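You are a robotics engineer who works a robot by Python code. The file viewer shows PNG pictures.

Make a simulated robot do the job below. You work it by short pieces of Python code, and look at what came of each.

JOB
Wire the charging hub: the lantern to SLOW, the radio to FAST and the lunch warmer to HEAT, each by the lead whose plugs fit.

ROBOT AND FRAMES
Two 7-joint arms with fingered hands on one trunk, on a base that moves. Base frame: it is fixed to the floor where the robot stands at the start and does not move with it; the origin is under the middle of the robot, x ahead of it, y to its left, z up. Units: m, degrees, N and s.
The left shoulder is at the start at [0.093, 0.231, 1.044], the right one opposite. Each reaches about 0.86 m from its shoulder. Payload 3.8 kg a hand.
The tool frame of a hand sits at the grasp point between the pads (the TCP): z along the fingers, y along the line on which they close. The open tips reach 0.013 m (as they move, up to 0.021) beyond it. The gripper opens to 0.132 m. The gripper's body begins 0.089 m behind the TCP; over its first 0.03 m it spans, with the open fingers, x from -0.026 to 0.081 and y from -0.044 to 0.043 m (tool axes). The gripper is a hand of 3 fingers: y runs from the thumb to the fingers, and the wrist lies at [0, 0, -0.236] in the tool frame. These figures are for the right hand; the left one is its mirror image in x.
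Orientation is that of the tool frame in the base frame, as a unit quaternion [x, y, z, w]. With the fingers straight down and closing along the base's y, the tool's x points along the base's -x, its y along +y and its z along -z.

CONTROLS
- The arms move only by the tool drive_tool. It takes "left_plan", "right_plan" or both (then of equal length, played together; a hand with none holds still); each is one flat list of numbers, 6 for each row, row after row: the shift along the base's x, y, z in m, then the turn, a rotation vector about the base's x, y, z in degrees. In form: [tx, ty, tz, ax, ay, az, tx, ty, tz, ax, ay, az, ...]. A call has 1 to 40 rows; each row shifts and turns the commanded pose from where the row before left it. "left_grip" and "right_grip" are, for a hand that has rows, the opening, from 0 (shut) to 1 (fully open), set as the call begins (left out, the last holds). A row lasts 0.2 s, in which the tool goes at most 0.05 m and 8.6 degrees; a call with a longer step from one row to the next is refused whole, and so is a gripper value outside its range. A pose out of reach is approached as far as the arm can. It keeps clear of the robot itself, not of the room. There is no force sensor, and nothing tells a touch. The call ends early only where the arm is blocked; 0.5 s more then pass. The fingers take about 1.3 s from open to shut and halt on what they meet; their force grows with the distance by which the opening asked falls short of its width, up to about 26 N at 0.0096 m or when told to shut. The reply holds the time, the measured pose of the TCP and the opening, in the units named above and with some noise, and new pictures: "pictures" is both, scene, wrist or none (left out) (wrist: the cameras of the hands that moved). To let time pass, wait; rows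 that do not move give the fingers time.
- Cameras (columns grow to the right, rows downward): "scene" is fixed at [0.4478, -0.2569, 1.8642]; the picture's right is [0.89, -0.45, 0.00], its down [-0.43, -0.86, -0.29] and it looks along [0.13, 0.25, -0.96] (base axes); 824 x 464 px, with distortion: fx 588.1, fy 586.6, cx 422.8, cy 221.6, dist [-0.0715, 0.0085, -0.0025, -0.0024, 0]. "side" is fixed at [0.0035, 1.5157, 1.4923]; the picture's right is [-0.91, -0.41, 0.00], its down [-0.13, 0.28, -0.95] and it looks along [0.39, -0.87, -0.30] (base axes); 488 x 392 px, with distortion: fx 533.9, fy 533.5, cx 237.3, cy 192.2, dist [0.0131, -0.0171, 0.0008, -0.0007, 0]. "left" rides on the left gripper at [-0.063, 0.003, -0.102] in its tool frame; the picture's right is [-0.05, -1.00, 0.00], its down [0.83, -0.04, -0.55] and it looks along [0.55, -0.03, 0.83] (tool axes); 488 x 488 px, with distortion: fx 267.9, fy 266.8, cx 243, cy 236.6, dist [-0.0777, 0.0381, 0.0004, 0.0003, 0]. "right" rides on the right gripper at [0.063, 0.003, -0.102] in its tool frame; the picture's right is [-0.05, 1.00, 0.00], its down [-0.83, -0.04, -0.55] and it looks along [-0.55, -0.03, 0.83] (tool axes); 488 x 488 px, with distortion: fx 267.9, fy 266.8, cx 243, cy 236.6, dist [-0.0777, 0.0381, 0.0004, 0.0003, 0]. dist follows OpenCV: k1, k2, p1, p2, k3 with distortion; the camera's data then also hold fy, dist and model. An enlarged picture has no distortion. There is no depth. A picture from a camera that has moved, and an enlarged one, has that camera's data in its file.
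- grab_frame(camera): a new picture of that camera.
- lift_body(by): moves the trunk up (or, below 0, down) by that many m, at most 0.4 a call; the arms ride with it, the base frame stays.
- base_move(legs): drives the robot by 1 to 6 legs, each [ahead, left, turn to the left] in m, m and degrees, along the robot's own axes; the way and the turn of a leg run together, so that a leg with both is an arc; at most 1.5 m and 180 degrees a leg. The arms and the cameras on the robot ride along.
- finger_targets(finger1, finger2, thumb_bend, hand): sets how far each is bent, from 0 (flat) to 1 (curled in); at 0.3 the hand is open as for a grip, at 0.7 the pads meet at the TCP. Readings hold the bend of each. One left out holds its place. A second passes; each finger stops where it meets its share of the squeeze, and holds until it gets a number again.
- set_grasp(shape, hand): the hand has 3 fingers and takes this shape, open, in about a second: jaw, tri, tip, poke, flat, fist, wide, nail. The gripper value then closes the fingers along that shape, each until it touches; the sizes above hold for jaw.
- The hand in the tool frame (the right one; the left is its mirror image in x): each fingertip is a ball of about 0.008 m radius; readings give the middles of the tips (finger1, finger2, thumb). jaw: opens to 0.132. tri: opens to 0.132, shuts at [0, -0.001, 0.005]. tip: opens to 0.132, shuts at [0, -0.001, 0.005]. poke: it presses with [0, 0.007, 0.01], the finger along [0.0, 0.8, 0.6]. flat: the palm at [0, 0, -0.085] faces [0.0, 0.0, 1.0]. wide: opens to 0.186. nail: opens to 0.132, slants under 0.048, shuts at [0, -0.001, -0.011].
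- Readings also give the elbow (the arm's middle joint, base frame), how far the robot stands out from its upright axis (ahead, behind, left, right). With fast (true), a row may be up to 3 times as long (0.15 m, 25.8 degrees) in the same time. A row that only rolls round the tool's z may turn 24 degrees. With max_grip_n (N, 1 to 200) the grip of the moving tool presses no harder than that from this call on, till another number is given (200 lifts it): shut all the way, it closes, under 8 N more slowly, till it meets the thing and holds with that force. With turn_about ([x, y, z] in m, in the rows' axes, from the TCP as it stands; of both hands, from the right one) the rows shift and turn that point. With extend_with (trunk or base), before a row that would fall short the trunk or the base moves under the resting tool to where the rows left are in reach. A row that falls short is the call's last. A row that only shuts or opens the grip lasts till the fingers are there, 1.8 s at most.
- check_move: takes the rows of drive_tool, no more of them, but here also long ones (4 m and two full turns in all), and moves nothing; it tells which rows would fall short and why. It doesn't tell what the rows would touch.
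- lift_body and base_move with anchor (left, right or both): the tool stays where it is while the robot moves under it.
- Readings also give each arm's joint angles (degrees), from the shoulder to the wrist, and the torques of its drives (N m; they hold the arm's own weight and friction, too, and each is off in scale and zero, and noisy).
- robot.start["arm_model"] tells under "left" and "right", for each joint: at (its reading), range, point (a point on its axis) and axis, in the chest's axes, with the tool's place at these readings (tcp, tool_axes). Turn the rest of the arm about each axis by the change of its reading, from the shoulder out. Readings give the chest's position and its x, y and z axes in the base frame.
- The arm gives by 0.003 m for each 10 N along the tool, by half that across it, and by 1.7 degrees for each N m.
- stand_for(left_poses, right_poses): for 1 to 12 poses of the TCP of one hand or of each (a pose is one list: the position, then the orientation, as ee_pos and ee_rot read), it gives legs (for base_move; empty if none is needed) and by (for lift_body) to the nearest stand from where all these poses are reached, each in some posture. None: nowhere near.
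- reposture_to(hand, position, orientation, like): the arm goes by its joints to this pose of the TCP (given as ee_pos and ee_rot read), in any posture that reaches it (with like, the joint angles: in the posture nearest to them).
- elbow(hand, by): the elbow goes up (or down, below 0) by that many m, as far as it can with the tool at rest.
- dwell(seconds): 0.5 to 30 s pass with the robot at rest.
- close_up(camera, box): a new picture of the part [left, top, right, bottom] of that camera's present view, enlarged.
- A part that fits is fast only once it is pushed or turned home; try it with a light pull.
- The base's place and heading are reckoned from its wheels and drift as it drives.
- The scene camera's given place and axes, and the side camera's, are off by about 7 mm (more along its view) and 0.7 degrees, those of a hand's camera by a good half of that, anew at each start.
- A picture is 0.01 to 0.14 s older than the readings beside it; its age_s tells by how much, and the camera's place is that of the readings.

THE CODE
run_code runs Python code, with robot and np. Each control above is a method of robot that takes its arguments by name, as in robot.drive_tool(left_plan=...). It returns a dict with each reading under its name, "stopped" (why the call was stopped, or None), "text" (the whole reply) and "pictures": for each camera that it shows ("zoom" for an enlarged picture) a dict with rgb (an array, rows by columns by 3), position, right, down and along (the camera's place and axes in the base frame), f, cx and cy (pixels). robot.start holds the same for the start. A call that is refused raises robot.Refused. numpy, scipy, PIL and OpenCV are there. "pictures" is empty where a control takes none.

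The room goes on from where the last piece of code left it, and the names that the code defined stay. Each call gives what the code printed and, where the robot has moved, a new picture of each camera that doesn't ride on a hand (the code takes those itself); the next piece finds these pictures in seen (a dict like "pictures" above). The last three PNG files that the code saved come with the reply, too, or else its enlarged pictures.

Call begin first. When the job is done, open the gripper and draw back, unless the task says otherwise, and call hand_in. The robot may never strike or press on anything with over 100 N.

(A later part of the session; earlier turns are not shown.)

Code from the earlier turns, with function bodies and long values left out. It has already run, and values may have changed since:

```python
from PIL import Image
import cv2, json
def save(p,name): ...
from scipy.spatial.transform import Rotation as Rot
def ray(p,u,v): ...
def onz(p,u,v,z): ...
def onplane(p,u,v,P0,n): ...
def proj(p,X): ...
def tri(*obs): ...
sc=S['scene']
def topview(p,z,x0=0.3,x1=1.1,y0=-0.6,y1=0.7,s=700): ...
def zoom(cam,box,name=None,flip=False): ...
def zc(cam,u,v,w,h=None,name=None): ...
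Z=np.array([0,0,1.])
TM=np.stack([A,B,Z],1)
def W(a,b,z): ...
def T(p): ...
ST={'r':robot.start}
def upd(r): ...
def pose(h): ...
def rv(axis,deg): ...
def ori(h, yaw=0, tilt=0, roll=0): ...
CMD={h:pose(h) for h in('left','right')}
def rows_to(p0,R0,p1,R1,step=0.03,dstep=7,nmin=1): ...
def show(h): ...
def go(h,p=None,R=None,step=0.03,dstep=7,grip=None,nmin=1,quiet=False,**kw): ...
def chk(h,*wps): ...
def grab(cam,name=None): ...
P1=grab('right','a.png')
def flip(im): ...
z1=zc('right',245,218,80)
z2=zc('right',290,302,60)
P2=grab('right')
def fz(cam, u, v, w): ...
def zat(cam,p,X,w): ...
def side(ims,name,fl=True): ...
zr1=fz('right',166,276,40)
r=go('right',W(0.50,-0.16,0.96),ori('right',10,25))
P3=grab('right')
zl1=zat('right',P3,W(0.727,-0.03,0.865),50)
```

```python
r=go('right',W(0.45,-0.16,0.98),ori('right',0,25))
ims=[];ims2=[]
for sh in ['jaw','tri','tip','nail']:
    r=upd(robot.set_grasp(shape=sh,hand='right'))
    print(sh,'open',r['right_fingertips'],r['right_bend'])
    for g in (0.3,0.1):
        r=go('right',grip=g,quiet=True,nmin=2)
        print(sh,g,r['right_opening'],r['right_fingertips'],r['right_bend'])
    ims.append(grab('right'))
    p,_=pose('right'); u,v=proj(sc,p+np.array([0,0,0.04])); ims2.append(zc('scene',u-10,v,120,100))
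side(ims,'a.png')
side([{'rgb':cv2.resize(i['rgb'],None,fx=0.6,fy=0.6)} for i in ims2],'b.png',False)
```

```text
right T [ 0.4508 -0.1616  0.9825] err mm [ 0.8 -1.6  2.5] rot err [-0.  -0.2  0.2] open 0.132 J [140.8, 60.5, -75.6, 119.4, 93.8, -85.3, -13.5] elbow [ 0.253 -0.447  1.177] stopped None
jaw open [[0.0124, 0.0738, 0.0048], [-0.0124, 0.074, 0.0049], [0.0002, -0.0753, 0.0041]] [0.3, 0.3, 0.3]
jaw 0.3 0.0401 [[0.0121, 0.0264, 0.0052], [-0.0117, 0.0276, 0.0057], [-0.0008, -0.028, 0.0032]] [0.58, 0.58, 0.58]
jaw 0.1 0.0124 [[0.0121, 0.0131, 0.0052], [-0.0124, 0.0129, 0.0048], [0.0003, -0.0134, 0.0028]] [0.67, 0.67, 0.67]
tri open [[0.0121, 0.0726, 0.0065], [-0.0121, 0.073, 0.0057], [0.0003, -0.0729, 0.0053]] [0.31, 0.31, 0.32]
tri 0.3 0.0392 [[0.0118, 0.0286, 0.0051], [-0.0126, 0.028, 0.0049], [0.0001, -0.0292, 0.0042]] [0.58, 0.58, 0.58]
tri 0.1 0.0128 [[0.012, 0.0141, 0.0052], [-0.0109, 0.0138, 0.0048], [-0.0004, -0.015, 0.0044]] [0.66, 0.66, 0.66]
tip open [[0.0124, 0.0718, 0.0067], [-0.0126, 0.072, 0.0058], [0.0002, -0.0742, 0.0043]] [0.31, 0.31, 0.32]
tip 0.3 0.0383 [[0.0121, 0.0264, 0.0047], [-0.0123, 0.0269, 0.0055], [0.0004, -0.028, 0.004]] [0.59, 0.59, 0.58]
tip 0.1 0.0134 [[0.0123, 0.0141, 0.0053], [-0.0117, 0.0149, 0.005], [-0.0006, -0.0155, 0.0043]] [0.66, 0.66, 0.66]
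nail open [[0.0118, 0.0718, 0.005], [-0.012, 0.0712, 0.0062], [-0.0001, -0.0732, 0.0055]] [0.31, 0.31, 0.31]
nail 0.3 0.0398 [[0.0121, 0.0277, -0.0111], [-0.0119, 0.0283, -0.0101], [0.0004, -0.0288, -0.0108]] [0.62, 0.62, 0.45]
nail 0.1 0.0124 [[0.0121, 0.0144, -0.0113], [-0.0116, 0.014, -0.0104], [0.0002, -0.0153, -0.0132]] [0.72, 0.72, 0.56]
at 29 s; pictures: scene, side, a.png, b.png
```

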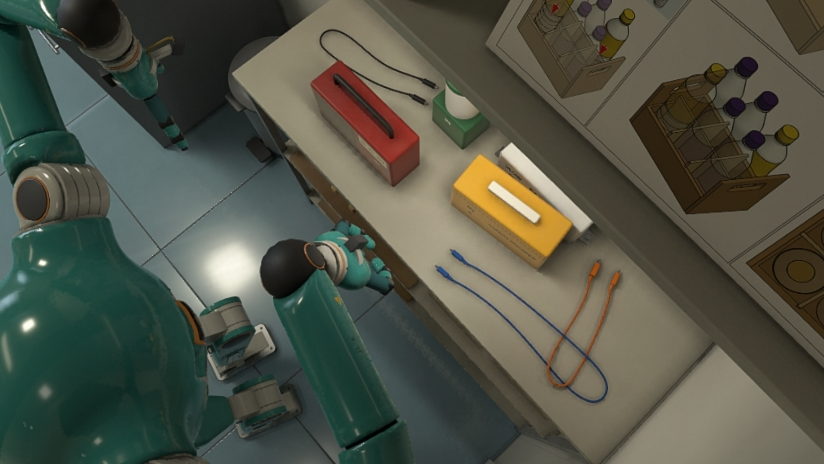

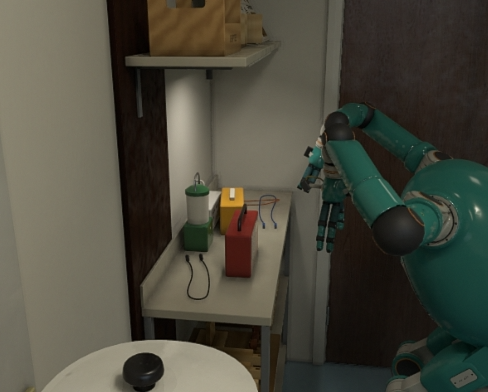

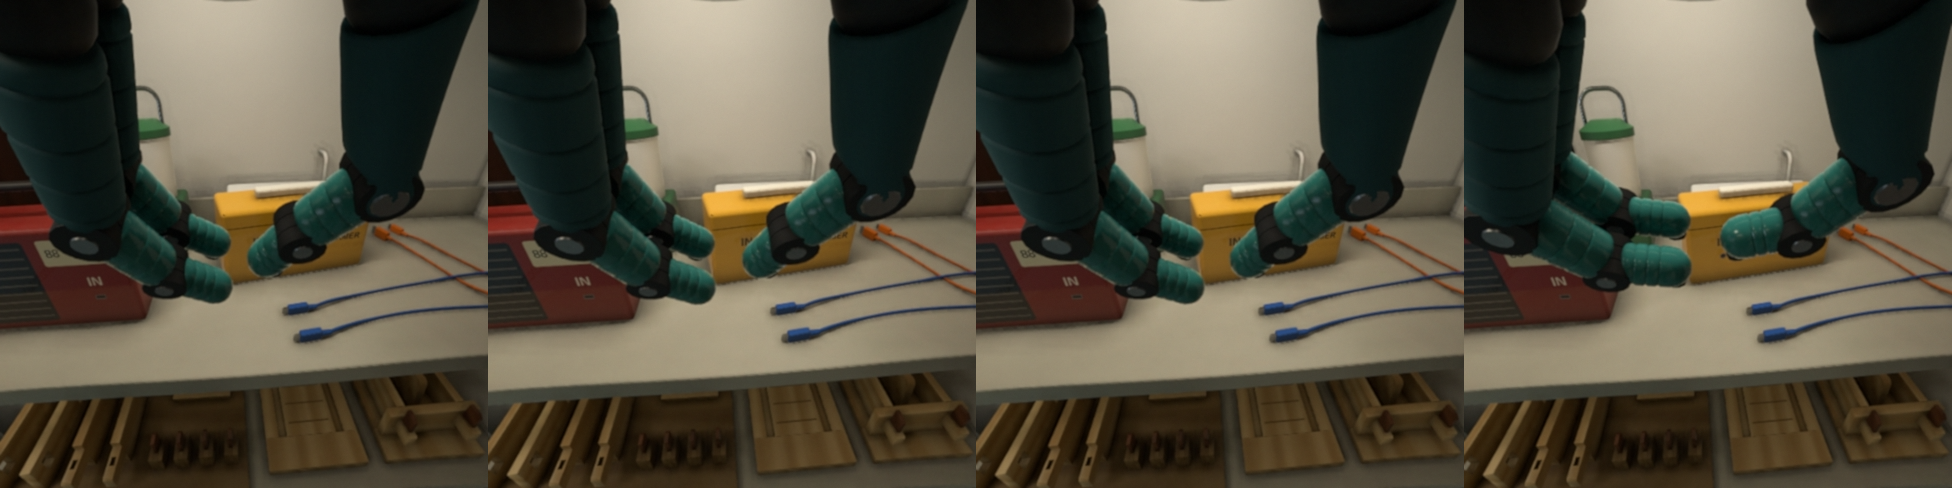

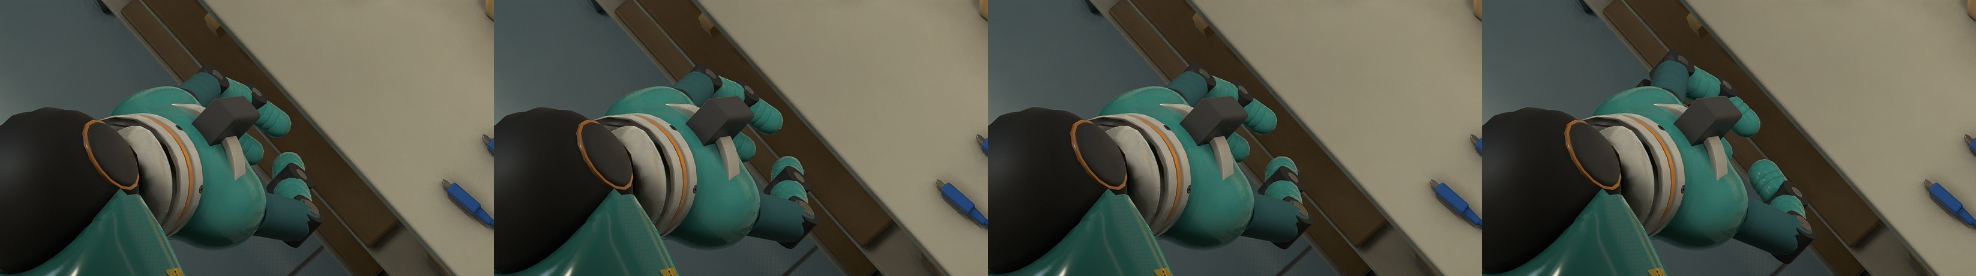

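```python
r=upd(robot.set_grasp(shape='jaw',hand='right'))
feat={'warm':W(0.645,-0.19,0.86),'radio':W(0.577,-0.005,0.855),'lant':W(0.727,-0.03,0.865)}
X,e=tri((P1,290,298),(P2,487-319,487-240),(P3,487-288,487-268)); feat['warm']=X; print(T(X),e)
X,e=tri((P2,487-167,487-280),(P3,487-100,487-299)); feat['radio']=X; print(T(X),e)
X,e=tri((P3,487-177,487-228),(sc,447,124)); feat['lant']=X; print(T(X),e)
CAL=[]
poses=[(0.47,-0.12,0.95,0,25,0),(0.50,-0.14,0.93,15,5,0),(0.50,-0.20,0.95,40,15,0),(0.48,-0.16,0.99,25,20,20),(0.46,-0.08,0.98,0,10,-20),(0.46,-0.04,0.94,-25,15,0),(0.48,-0.12,0.90,0,35,0),(0.50,-0.12,0.92,-10,0,0)]
tiles=[]
for a,b,z,yw,tl,rl in poses:
    r=go('right',W(a,b,z),ori('right',yw,tl,rl))
    robot.dwell(seconds=0.5)
    p=grab('right'); d={'full':p}; row=[]
    for k,X in feat.items():
        u,v=proj(p,X)
        if 30<u<458 and 30<v<458:
            d[k]=zc('right',u,v,56); row.append(cv2.resize(d[k]['rgb'],(200,200)))
        else: row.append(np.zeros((200,200,3),'uint8'))
    CAL.append(d); tiles.append(np.vstack(row))
Image.fromarray(np.hstack(tiles)).save('a.png')
```

```text
[ 0.6393 -0.187   0.8634] [0.0006, 0.0006, 0.0011]
[ 0.5742 -0.0089  0.8609] [0.0003, 0.0003]
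[ 0.7266 -0.032   0.8625] [0.002, 0.002]
right T [ 0.4701 -0.1234  0.95  ] err mm [ 0.1 -3.4  0. ] rot err [ 0.1  0.2 -0. ] open 0.1304 J [139.5, 51.9, -79.1, 115.3, 89.2, -83.0, -9.2] elbow [ 0.285 -0.41   1.164] stopped None
right T [ 0.5022 -0.1387  0.9297] err mm [ 2.2  1.3 -0.3] rot err [-0.1  0.2  0. ] open 0.1304 J [134.3, 45.8, -78.0, 90.5, 104.2, -90.7, -45.2] elbow [ 0.311 -0.387  1.135] stopped None
right T [ 0.4999 -0.1984  0.9522] err mm [-0.1  1.6  2.2] rot err [ 0.  -0.1  0. ] open 0.1304 J [129.6, 61.2, -72.6, 100.2, 103.6, -83.8, -75.3] elbow [ 0.259 -0.461  1.128] stopped None
right T [ 0.4786 -0.157   0.9908] err mm [-1.4  3.   0.8] rot err [-0.1  0.4 -0.2] open 0.1304 J [127.1, 64.5, -66.2, 102.1, 114.7, -76.3, -56.7] elbow [ 0.247 -0.475  1.122] stopped None
right T [ 0.459  -0.0777  0.9829] err mm [-1.   2.3  2.9] rot err [-0.1  0.  -0.1] open 0.1304 J [150.9, 29.5, -85.1, 87.7, 105.4, -103.0, -19.2] elbow [ 0.312 -0.276  1.201] stopped None
right T [ 0.4608 -0.0388  0.9401] err mm [0.8 1.2 0.1] rot err [ 0.2  0.1 -0.2] open 0.1304 J [146.9, 32.5, -84.7, 96.0, 102.4, -87.4, 14.0] elbow [ 0.319 -0.297  1.186] stopped None
right T [ 0.4807 -0.1186  0.8996] err mm [ 0.7  1.4 -0.4] rot err [ 0.1  0.  -0. ] open 0.1304 J [142.0, 51.1, -92.4, 124.3, 72.0, -72.7, 4.9] elbow [ 0.289 -0.399  1.17 ] stopped None
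right T [ 0.5009 -0.1184  0.9194] err mm [ 0.9  1.6 -0.6] rot err [0.1 0.5 0. ] open 0.1304 J [139.9, 40.9, -87.3, 84.2, 112.6, -88.2, -23.0] elbow [ 0.317 -0.353  1.154] stopped None
at 45 s; pictures: scene, side, a.png
```

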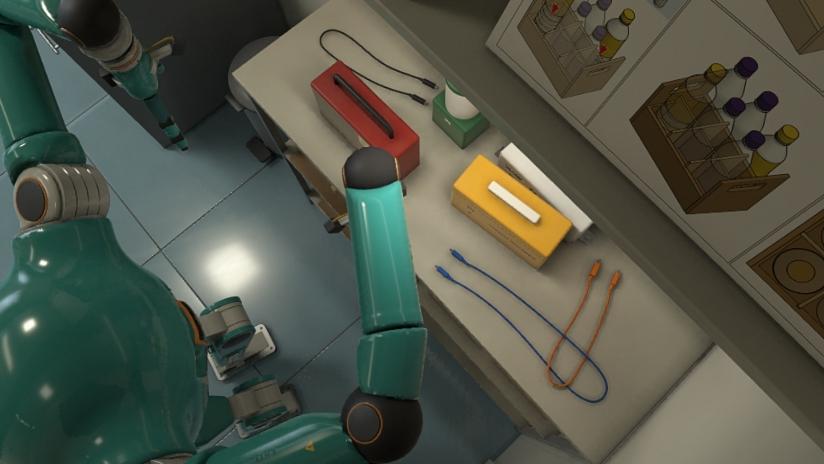

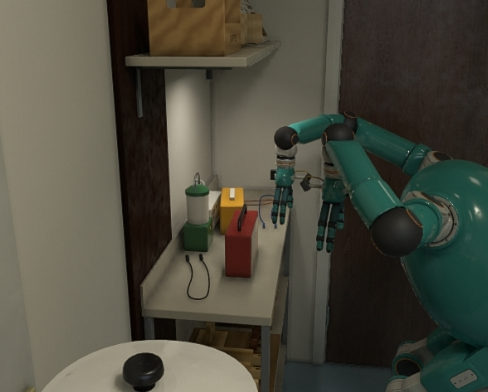

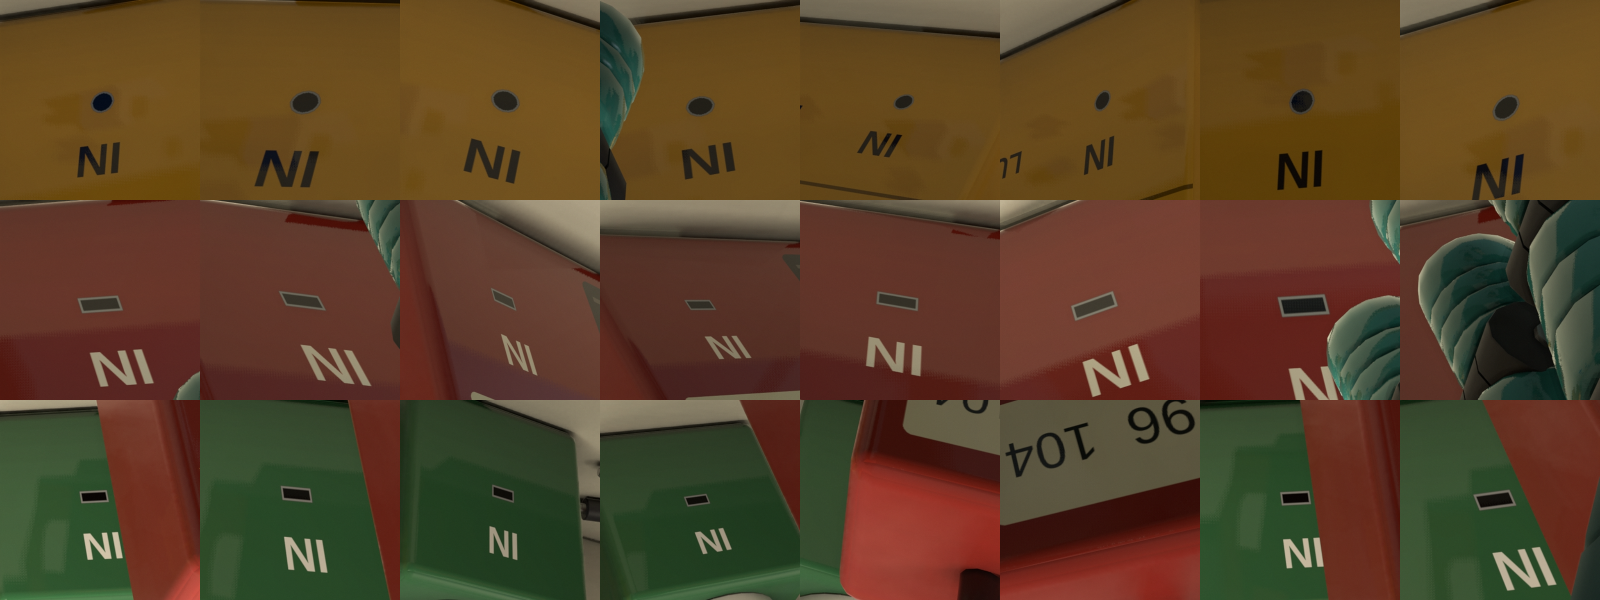

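```python
from scipy.optimize import least_squares
from scipy import ndimage as ndi
def sock_center(z,guess=None,rad=70):
    im=np.asarray(z['rgb']).astype(float); H,Wd=im.shape[:2]
    g=guess if guess is not None else (Wd/2,H/2)
    yy,xx=np.mgrid[:H,:Wd]; d=np.hypot(xx-g[0],yy-g[1])
    ch=im/(im.sum(-1,keepdims=True)+6)
    bg=np.median(ch[(d>rad*0.8)&(d<rad)],0)
    m=(np.linalg.norm(ch-bg,axis=-1)>0.55*np.linalg.norm(bg-1/3))&(d<rad*1.2)
    m=ndi.binary_fill_holes(ndi.binary_closing(m,iterations=2))
    lab,n=ndi.label(m); best=None
    for i in range(1,n+1):
        s=(lab==i)
        if s.sum()<150: continue
        c=np.array([xx[s].mean(),yy[s].mean()]); dd=np.hypot(*(c-g))
        if best is None or dd<best[0]: best=(dd,c,s.sum())
    return best[1],best[2]
obs=[]
bad={('radio',7),('lant',4),('lant',5)}
for i,d in enumerate(CAL):
    for k in feat:
        if k in d and (k,i) not in bad:
            c,s=sock_center(d[k]); obs.append((k,d[k],c)); print(i,k,(c*200/488).round(1),s)
def corr(p,x):
    q=dict(p); C=np.stack([p['right'],p['down'],p['along']],1)
    U,_,Vt=np.linalg.svd(C); C=U@Vt
    C2=C@Rot.from_rotvec(x[:3]).as_matrix()
    q['position']=np.array(p['position'])+C@x[3:6]; q['right'],q['down'],q['along']=C2.T
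    return q
ks=list(feat)
def res(x):
    out=[]
    for k,z,c in obs:
        X=x[6+3*ks.index(k):9+3*ks.index(k)]; q=corr(z,x[:6])
        out+=list((proj(q,X)-c)/z['f']*np.linalg.norm(X-q['position'])*1000)
    return np.array(out+list(x[:3]/0.007*0.3)+list(x[3:6]/0.004*0.3))
x0=np.r_[np.zeros(6),np.concatenate([feat[k] for k in ks])]
s=least_squares(res,x0,x_scale=0.001); print(np.degrees(s.x[:3]),s.x[3:6]*1000,[T(s.x[6+3*i:9+3*i]) for i in range(3)]); print(s.fun.round(2))
cov=np.linalg.inv(s.jac.T@s.jac)*np.var(s.fun); print(np.sqrt(np.diag(cov))*1000)
CC={'right':s.x[:6].copy(),'left':np.zeros(6)}
for i,k in enumerate(ks): feat[k]=s.x[6+3*i:9+3*i].copy()
for i in range(4):
    r=upd(robot.dwell(seconds=0.5)); show('right')
```

```text
0 warm [102.3 101.9] 2157
0 radio [ 99.9 104.2] 3761
0 lant [93.9 96.5] 2082
1 warm [105.2 102.4] 3119
1 radio [102.  100.6] 3261
1 lant [96.3 94.1] 2642
2 warm [105.2 100.8] 2805
2 radio [103.4  99.1] 1436
2 lant [102.7  93.5] 1626
3 warm [100.2 106.2] 2488
3 radio [100.  104.7] 1500
3 lant [ 96.8 100. ] 1494
4 warm [103.6 101.8] 1304
4 radio [ 97.3 101. ] 3191
5 warm [102.3 100.5] 1339
5 radio [ 94.1 105.8] 4210
6 warm [101.8 101.4] 2810
6 radio [103.3 105.5] 5854
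6 lant [95.4 98. ] 2476
7 warm [105.8 107.6] 2826
7 lant [94.5 99.9] 3874
[-0.1328  0.0888  0.2623] [-2.9071 -3.0112  1.8871] [array([ 0.6388, -0.1887,  0.8615]), array([ 0.573 , -0.0123,  0.8605]), array([ 0.7238, -0.0368,  0.8605])]
[-0.13  0.12 -0.29 -0.08  0.38  0.26 -0.12  0.31  0.05  0.21  0.3   0.58 -0.28  0.13  0.45  0.04 -0.42  0.86 -0.09 -0.72 -0.1  -0.87 -0.07 -0.58
  0.23 -0.24  0.47 -0.19  0.55  0.82  0.65  0.79  0.16  0.35 -0.78  0.05 -0.06 -0.11 -0.2  -0.85 -0.59 -0.8  -0.1   0.07  0.2  -0.22 -0.23  0.14]
[2.5346 2.9827 2.4509 1.1416 1.0018 0.7409 0.6017 0.5439 0.6638 0.4989 0.5175 0.7215 0.9208 0.8989 0.8384]
right T [ 0.5008 -0.1186  0.9195] err mm [ 0.8  1.4 -0.5] rot err [-0.   0.1  0. ] open 0.1304 J [140.0, 40.9, -87.4, 84.4, 112.4, -88.1, -22.9] elbow [ 0.316 -0.358  1.157] stopped None
right T [ 0.5008 -0.1186  0.9195] err mm [ 0.8  1.4 -0.5] rot err [-0.   0.1  0. ] open 0.1304 J [140.0, 40.9, -87.4, 84.4, 112.4, -88.1, -22.9] elbow [ 0.316 -0.358  1.157] stopped None
right T [ 0.5008 -0.1186  0.9195] err mm [ 0.8  1.4 -0.5] rot err [-0.   0.1  0. ] open 0.1304 J [140.0, 40.9, -87.4, 84.4, 112.4, -88.1, -22.9] elbow [ 0.316 -0.358  1.157] stopped None
right T [ 0.5008 -0.1186  0.9195] err mm [ 0.8  1.4 -0.5] rot err [-0.   0.1  0. ] open 0.1304 J [140.0, 40.9, -87.4, 84.4, 112.4, -88.1, -22.9] elbow [ 0.316 -0.358  1.157] stopped None
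at 47 s; pictures: scene, side
```

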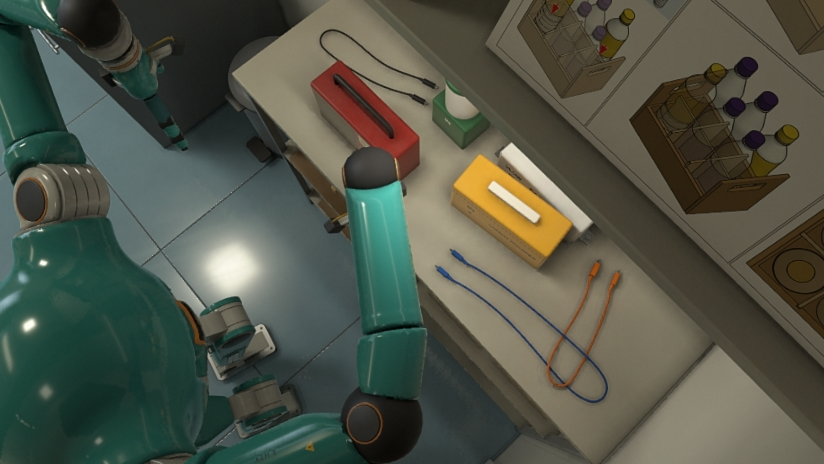

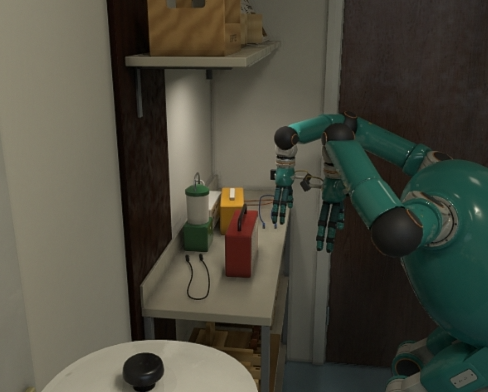

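```python
def C(p,h='right'): return corr(p,CC[h])
def tips(h):
    p,R=pose(h); return [p+R@np.array(t) for t in ST['r'][h+'_fingertips']]
def tips_cam(h,pic):
    # tool pose from the picture's nominal camera data (more digits)
    return tips(h)
def draw_ball(im,q,X,r=0.008,col=(255,255,0)):
    d=X-q['position']; D=np.linalg.norm(d); d/=D; e1=np.cross(d,[0.3,0.2,1]); e1/=np.linalg.norm(e1); e2=np.cross(d,e1)
    t=np.linspace(0,2*np.pi,40); s_=r/D
    pts=[proj(q,q['position']+d*np.sqrt(1-s_*s_)+s_*(np.cos(a)*e1+np.sin(a)*e2)) for a in t]
    cv2.polylines(im,[np.round(np.array(pts)*16).astype('int32')],True,col,1,cv2.LINE_AA,4)
def bright(im,g=0.6): return (255*(np.asarray(im)/255.)**g).astype('uint8')
r=go('right',W(0.52,-0.12,0.92),ori('right',0,0),grip=0.1,nmin=8)
upd(robot.dwell(seconds=0.5))
p=grab('right'); z=zat('right',p,pose('right')[0],150)
im=bright(z['rgb'])
for X in tips('right'):
    draw_ball(im,C(z),X); draw_ball(im,z,X,col=(255,0,0))
Image.fromarray(cv2.resize(flip(im),None,fx=2,fy=2,interpolation=cv2.INTER_CUBIC)).save('a.png')
print(ST['r']['right_fingertips'])
Image.fromarray(np.hstack([flip(CAL[i]['full']['rgb']) for i in (0,3,6)])).save('b.png')
```

```text
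right T [ 0.5197 -0.1187  0.9212] err mm [-0.3  1.3  1.2] rot err [ 0.1  0.4 -0.3] open 0.0178 J [138.8, 38.3, -86.0, 78.1, 111.2, -90.3, -35.9] elbow [ 0.324 -0.341  1.147] stopped None
[[0.0119, 0.0093, 0.0036], [-0.0117, 0.0088, 0.0027], [0.0004, -0.0101, 0.0015]]
at 49 s; pictures: scene, side, a.png, b.png
```

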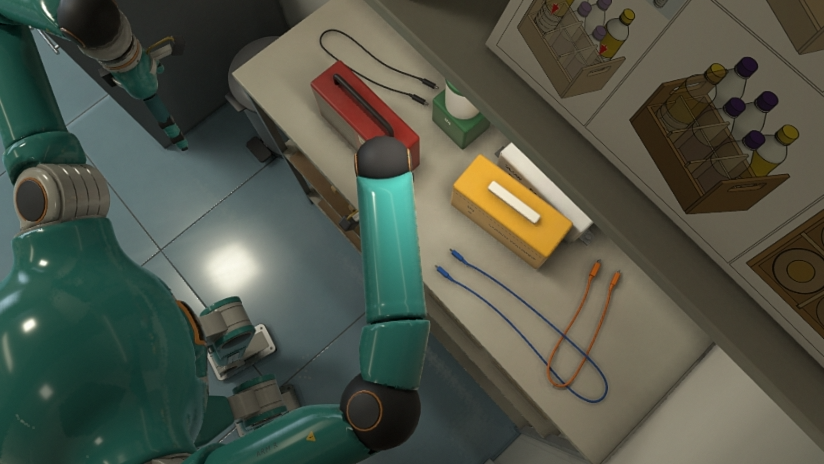

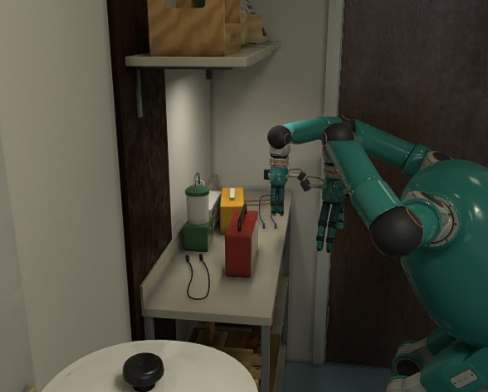

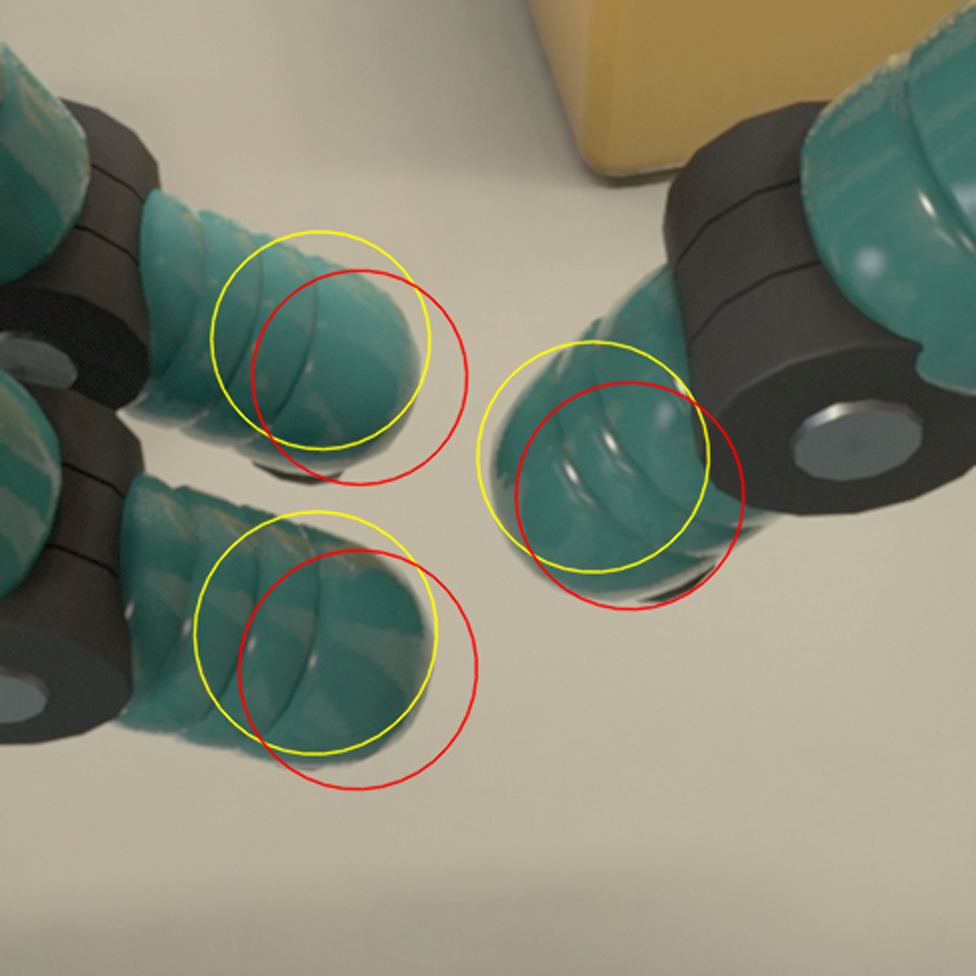

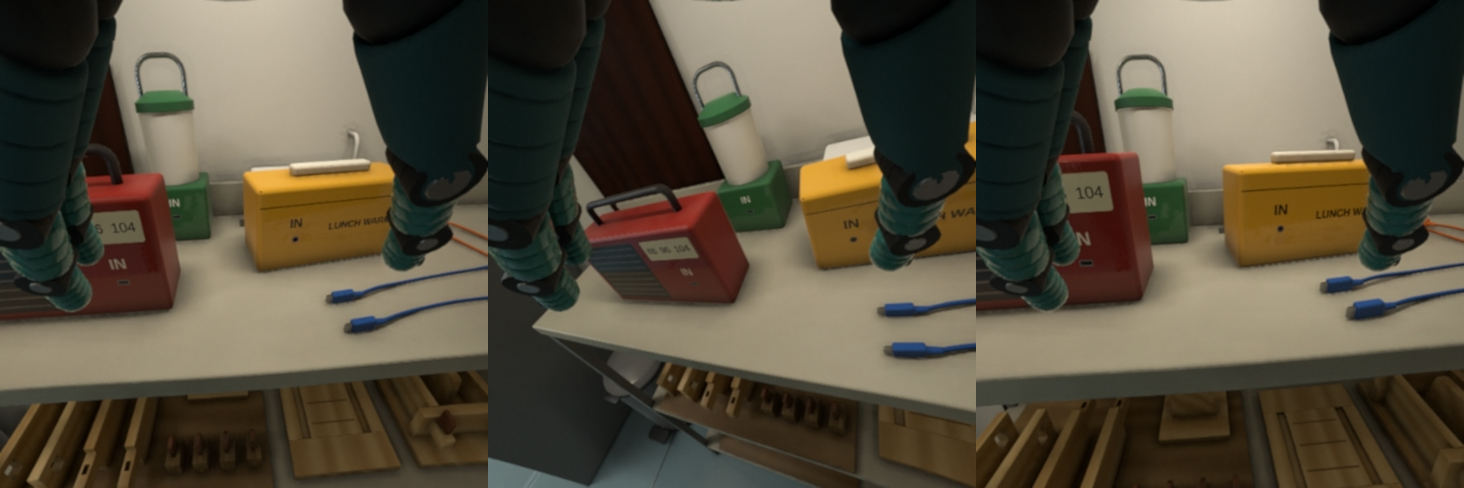

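```python
tipobs=[(z,X,np.array([487.5-u/2+0.25-0.5,487.5-v/2+0.25-0.5])) for X,(u,v) in zip(tips('right'),[(313,647),(314,366),(607,485)])]
def res2(x):
    out=list(res(x))
    for z_,X,c in tipobs:
        q=corr(z_,x[:6]); out+=list((proj(q,X)-c)/z_['f']*np.linalg.norm(X-q['position'])*1000*0.7)
    return np.array(out)
s=least_squares(res2,s.x,x_scale=0.001); print(np.degrees(s.x[:3]),s.x[3:6]*1000,[T(s.x[6+3*i:9+3*i]) for i in range(3)]); print(s.fun.round(2))
CC['right']=s.x[:6].copy()
for i,k in enumerate(ks): feat[k]=s.x[6+3*i:9+3*i].copy()
print(ST['r']['text'])
def fine(h,p=None,R=None,tol=0.0006,n=3,**kw):
    # closed-loop: bring the measured TCP onto p
    p=TG[h][0] if p is None else np.array(p); R=TG[h][1] if R is None else R
    TG[h]=(p,R)
    r=go(h,p,R,quiet=True,**kw)
    for i in range(n):
        pm,Rm=pose(h); e=p-pm
        if np.linalg.norm(e)<tol or r['stopped']: break
        r=go(h,CMD[h][0]+e,quiet=True)
    print(h,'at',T(pose(h)[0]),'err',(T(pose(h)[0]-p)*1000).round(1))
    return r
TG={}
r=go('right',W(0.535,-0.235,0.93),ori('right',0,0),grip=0.4)
upd(robot.dwell(seconds=0.5))
Pa=grab('right'); za=zat('right',Pa,W(0.556,-0.228,0.826),110)
r=go('right',W(0.535,-0.235,0.93),ori('right',90,0))
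upd(robot.dwell(seconds=0.5))
Pb=grab('right'); zb=zat('right',Pb,W(0.556,-0.228,0.826),110)
Image.fromarray(cv2.resize(np.hstack([bright(za['rgb']),bright(zb['rgb'])]),None,fx=2,fy=2,interpolation=cv2.INTER_CUBIC)).save('a.png')
```

```text
[0.0345 0.0474 0.2611] [-2.6719 -1.3229  2.3901] [array([ 0.6389, -0.1884,  0.8623]), array([ 0.5734, -0.0126,  0.8614]), array([ 0.7231, -0.0374,  0.8612])]
[-0.01  0.1  -0.3  -0.14  0.29  0.21 -0.29  0.2   0.2   0.15  0.25  0.59 -0.39 -0.01  0.39  0.18 -0.42  0.85  0.06 -0.93 -0.04 -0.78 -0.09 -0.67
  0.07 -0.17  0.23 -0.27  0.66  1.06  0.79  0.76  0.27  0.32 -0.83 -0.05 -0.18 -0.06 -0.17 -0.81 -0.36 -0.79  0.03  0.04  0.2  -0.2  -0.1   0.18
 -0.22 -0.27 -0.42  0.42  0.59  0.45]
time: 49.3
left_ee_pos: [0.2807, 0.3324, 1.0001]
left_ee_rot: [0.0, 1.0, 0.001, 0.0]
left_opening: 0.1318
left_shape: jaw
left_bend: [0.3, 0.3, 0.3]
left_fingertips: [[-0.0122, 0.0742, 0.0048], [0.0115, 0.0736, 0.0049], [-0.0005, -0.075, 0.0041]]
left_joint angles: [147.3, 118.4, -73.8, 135.8, -49.8, 110.6, -33.8]
left_joint torques: [3.71, -4.56, 5.47, -1.94, 0.07, 0.06, 0.08]
left_elbow: [0.1103, 0.5473, 1.1098]
right_ee_pos: [0.5326, 0.02, 0.9211]
right_ee_rot: [-0.128, 0.992, 0.001, -0.003]
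right_opening: 0.0129
right_shape: jaw
right_bend: [0.7, 0.7, 0.66]
right_fingertips: [[0.0119, 0.0093, 0.0036], [-0.0117, 0.0088, 0.0027], [0.0004, -0.0101, 0.0015]]
right_joint angles: [138.8, 38.3, -86.0, 78.1, 111.1, -90.2, -35.8]
right_joint torques: [17.01, 4.84, 5.41, -0.75, -0.11, -0.18, -0.12]
right_elbow: [0.4015, -0.2455, 1.1469]
trunk travel left (down, up): [-0.325, 0.157]
robot x, y, heading: [-0.0036, 0.001, -0.2]
stands out: [0.582, 0.284, 0.619, 0.314]
chest position: [0.0512, -0.0001, 1.0244]
chest axes: [[0.857, 0.0, -0.5152], [0.0, 1.0, 0.0], [0.5152, 0.0, 0.857]]
right T [ 0.5335 -0.2327  0.9297] err mm [-1.5  2.3 -0.3] rot err [ 0.2  0.4 -0.3] open 0.0521 J [136.7, 51.1, -87.5, 78.7, 110.4, -92.1, -48.2] elbow [ 0.293 -0.41   1.148] stopped None
right T [ 0.5364 -0.2333  0.9303] err mm [1.4 1.7 0.3] rot err [ 0.2  0.  -0. ] open 0.0521 J [131.7, 50.6, -79.2, 78.4, 105.1, -96.2, -137.3] elbow [ 0.3   -0.413  1.125] stopped None
at 55 s; pictures: scene, side, a.png
```

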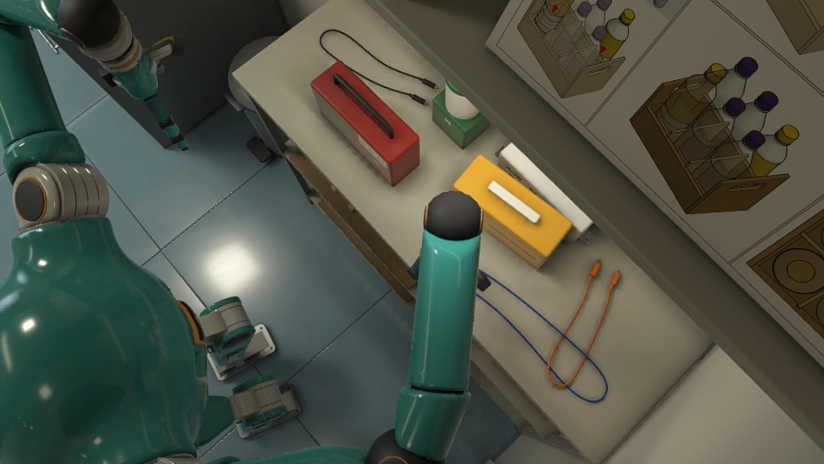

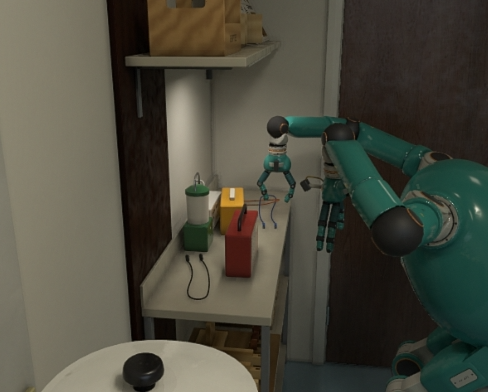

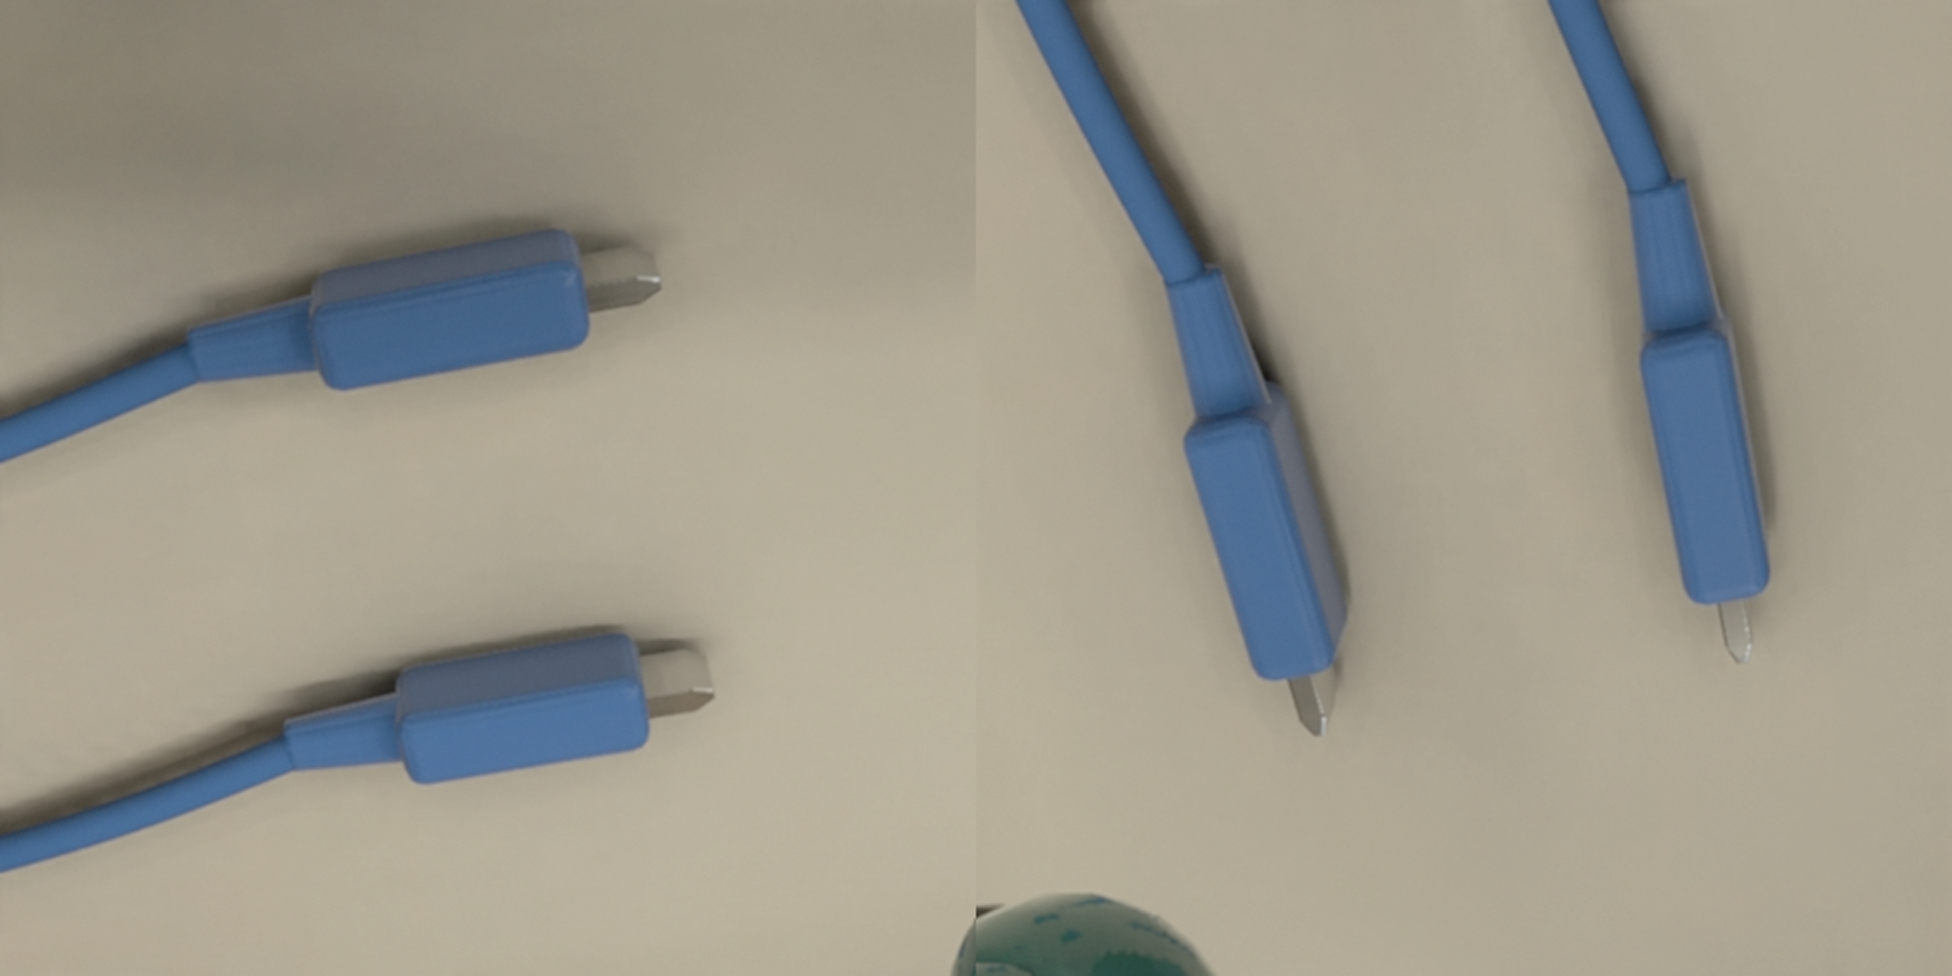

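```python
def h2(u,v): return ((u+0.5)/2-0.5,(v+0.5)/2-0.5)
qa,qb=C(za),C(zb)
for n,a_,b_ in [('top1',(452,322),(729,468)),('top2',(526,730),(283,550)),('tip1 top',(660,283),(765,660)),('tip2 top',(713,693),(343,734)),('relief end1',(195,355),(682,190)),('relief end2',(290,745),(220,277))]:
    X,e=tri((qa,*h2(*a_)),(qb,*h2(*b_))); print(n,T(X),e)
# plug model: frame x along the plug (to the tip), y = wide way, z = thin way; origin in the middle of the body's front face
def sph(n=60):
    i=np.arange(n)+0.5; ph=np.arccos(1-2*i/n); th=np.pi*(1+5**.5)*i
    return np.stack([np.cos(th)*np.sin(ph),np.sin(th)*np.sin(ph),np.cos(ph)],1)
SP=np.vstack([sph(80),np.eye(3),-np.eye(3)])
def rbox(x0,x1,w,t,r):
    c=np.array([[x,y,z] for x in(x0+r,x1-r) for y in(-w/2+r,w/2-r) for z in(-t/2+r,t/2-r)])
    return (c[:,None]+r*SP[None]).reshape(-1,3)
def frus(x0,r0,x1,r1,n=24):
    t=np.linspace(0,2*np.pi,n,endpoint=False)
    return np.vstack([np.stack([np.full(n,x),r*np.cos(t),r*np.sin(t)],1) for x,r in((x0,r0),(x1,r1))])
def tongue(L,w,t,ch,w2,t2):
    return np.array([[x,sy*a/2,sz*b/2] for x,a,b in((0,w,t),(L-ch,w,t),(L,w2,t2)) for sy in(-1,1) for sz in(-1,1)])
def hull2(q,P,R,pts):
    uv=proj(q,P+pts@R.T).T
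    from scipy.spatial import ConvexHull
    return uv[ConvexHull(uv).vertices]
def sdist(poly,pts):
    # signed distance of pts to a convex ccw polygon
    e=np.roll(poly,-1,0)-poly; n=np.stack([e[:,1],-e[:,0]],1); n/=np.linalg.norm(n,axis=1,keepdims=True)+1e-12
    return ((pts[:,None]-poly[None])*n[None]).sum(-1).max(1)
def cmask(rgb,col):
    im=cv2.GaussianBlur(np.asarray(rgb).astype('float32'),(0,0),0.8); R_,G_,B_=im[...,0],im[...,1],im[...,2]; s_=R_+G_+B_+10
    if col=='blue': return (B_-R_)/s_>0.07
    if col=='orange': return ((R_-B_)/s_>0.36)&((R_-G_)/s_>0.2)
    if col=='black': return s_<110
def contour(rgb,col):
    m=cmask(rgb,col).astype('uint8'); cs,_=cv2.findContours(m,cv2.RETR_EXTERNAL,cv2.CHAIN_APPROX_NONE)
    return np.vstack([c[:,0] for c in cs if len(c)>30]).astype(float)
def overlay(q,items,scale=2,g=0.6):
    im=cv2.resize(bright(q['rgb'],g),None,fx=scale,fy=scale,interpolation=cv2.INTER_CUBIC)
    for P,R,parts in items:
        for pts in parts:
            h=(hull2(q,P,R,pts)+0.5)*scale-0.5
            cv2.polylines(im,[np.round(h*16).astype('int32')],True,(255,255,0),1,cv2.LINE_AA,4)
    return im
def plugR(yaw,pitch=0,roll=0): return TM@rv([0,0,1],yaw)@rv([0,1,0],-pitch)@rv([1,0,0],roll)
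def mk(d): return [rbox(-d[0],0,d[1],d[2],0.0015),frus(-d[0],d[4],-d[0]-d[3],d[5])]
views=[(qa,contour(za['rgb'],'blue')),(qb,contour(zb['rgb'],'blue'))]
x0=np.array([0.535,-0.214,0.827,97,0,90, 0.575,-0.209,0.827,97,0,90, 0.023,0.013,0.007,0.011,0.003,0.0022])
for j,(a_,b_) in enumerate([((452,322),(729,468)),((526,730),(283,550))]):
    X,_=tri((qa,*h2(*a_)),(qb,*h2(*b_))); x0[6*j:6*j+3]=T(X+plugR(97)[:,0]*0.0115-Z*0.0065)
def rs(x,sel=None):
    out=[];parts=mk(x[12:])
    for i,(q,c) in enumerate(views):
        d=np.min([sdist(hull2(q,W(*x[6*j:6*j+3]),plugR(*x[6*j+3:6*j+6]),pp),c if sel is None else c[sel[i]]) for j in range(2) for pp in parts],0)
        out.append(d)
    return out
for th in (8,4,3):
    sel=[np.abs(d)<th for d in rs(x0)]
    s_=least_squares(lambda x:np.concatenate(rs(x,sel))+0.5,x0,x_scale=[.001]*3+[1]*3+[.001]*3+[1]*3+[.001]*6,loss='soft_l1',diff_step=None); x0=s_.x
print(x0,np.std(s_.fun))
parts=mk(x0[12:])+[tongue(0.0065,0.0083,0.0025,0.002,0.006,0.0007)]
it=[(W(*x0[6*j:6*j+3]),plugR(*x0[6*j+3:6*j+6]),parts) for j in range(2)]
Image.fromarray(np.hstack([overlay(qa,it),overlay(qb,it)])).save('a.png')
```

```text
top1 [ 0.5365 -0.2326  0.8325] [0.0001, 0.0001]
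top2 [ 0.5759 -0.2278  0.833 ] [0.0, 0.0]
tip1 top [ 0.5343 -0.2147  0.8322] [0.0001, 0.0001]
tip2 top [ 0.5734 -0.21    0.8326] [0.0001, 0.0001]
relief end1 [ 0.5389 -0.2551  0.8302] [0.0003, 0.0003]
relief end2 [ 0.5777 -0.2504  0.8302] [0.0002, 0.0002]
[ 0.5351 -0.221   0.8285 97.049   0.6144 89.4411  0.5745 -0.2164  0.8284 96.8579 -0.216  88.3367  0.0231  0.0132  0.0074  0.0123  0.0032  0.0023] 0.7229992173874445
at 55 s; pictures: a.png
```

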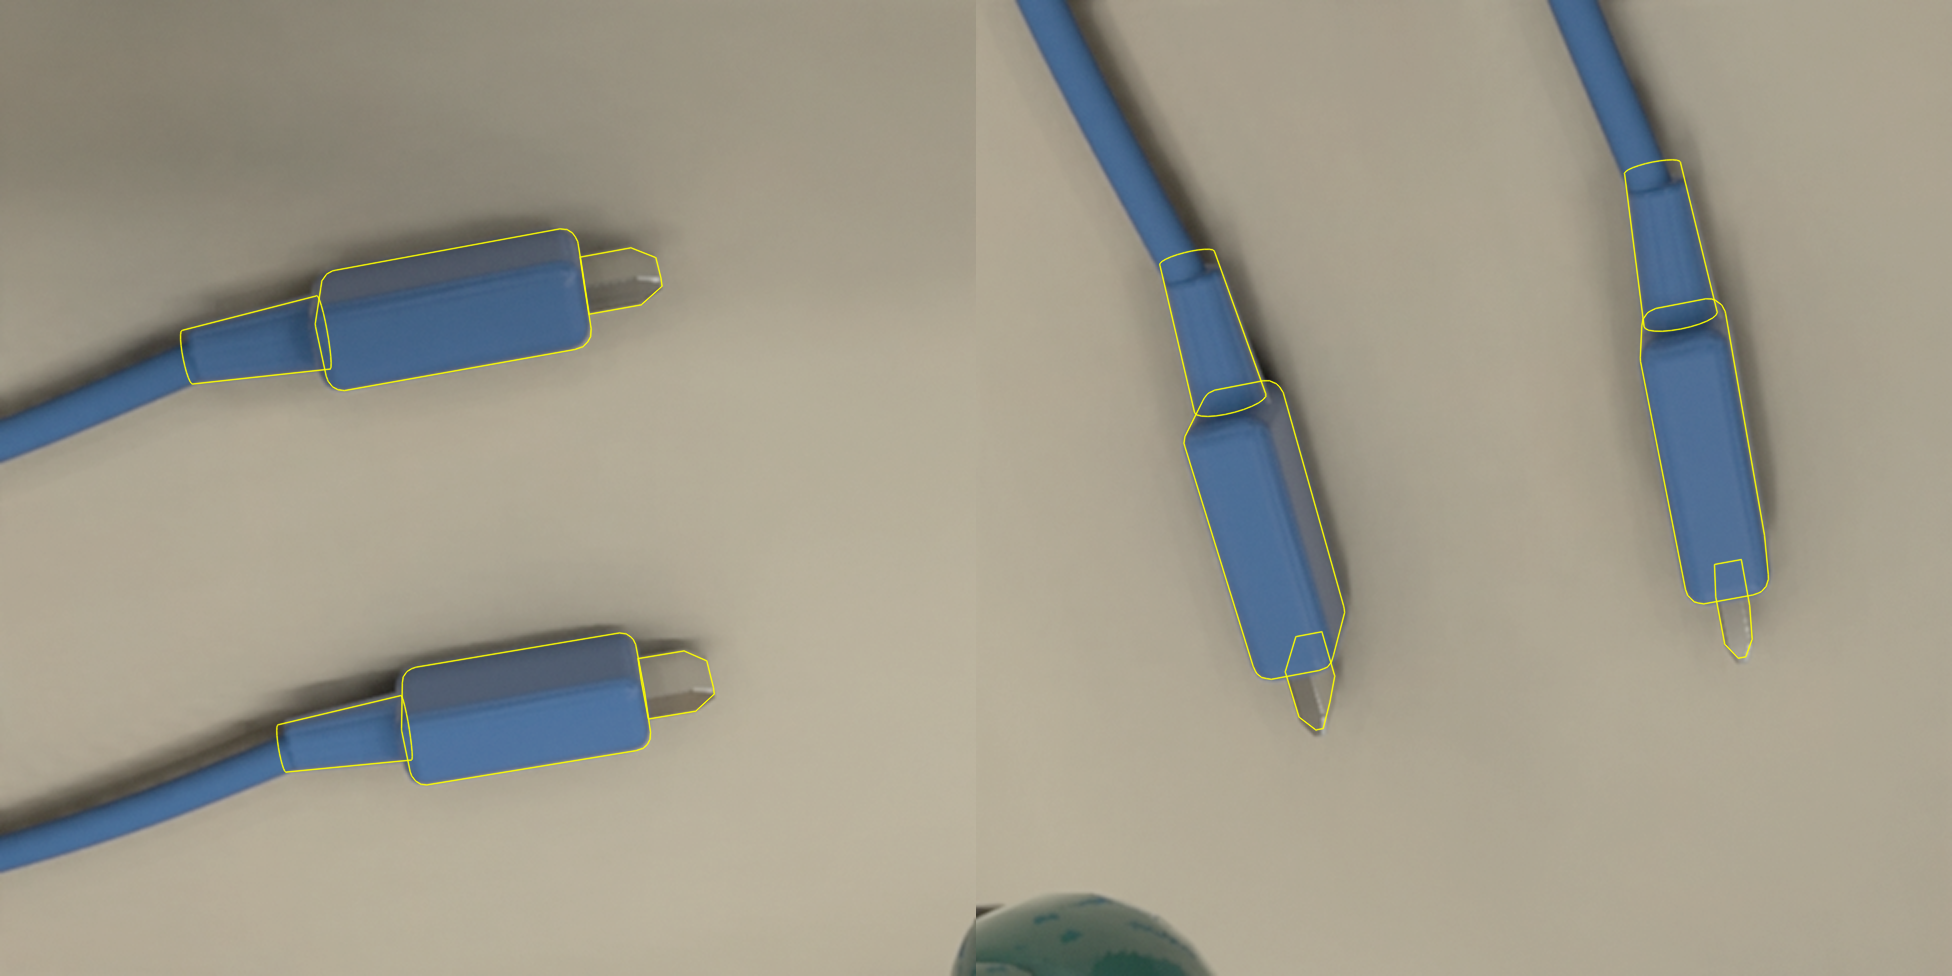

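```python
TZ=0.8218
DC=[0.023,0.013,0.0073,0.011,0.0032,0.0023]
PC=mk(DC); TC=tongue(0.0065,0.0083,0.0025,0.002,0.006,0.0007)
blue1=x0[:6].copy(); blue2=x0[6:12].copy()
r=upd(robot.set_grasp(shape='poke',hand='right')); upd(robot.dwell(seconds=0.5))
print(ST['r']['right_fingertips'],ST['r']['right_bend'])
p=grab('right'); Image.fromarray(flip(bright(p['rgb']))).save('a.png')
z=zc('side',277,180,70,56,'b.png')
```

```text
[[0.0123, 0.0149, -0.0198], [-0.0119, 0.0148, -0.0199], [-0.0003, 0.0257, -0.0155]] [0.73, 0.73, 1.0]
at 57 s; pictures: scene, side, a.png, b.png
```

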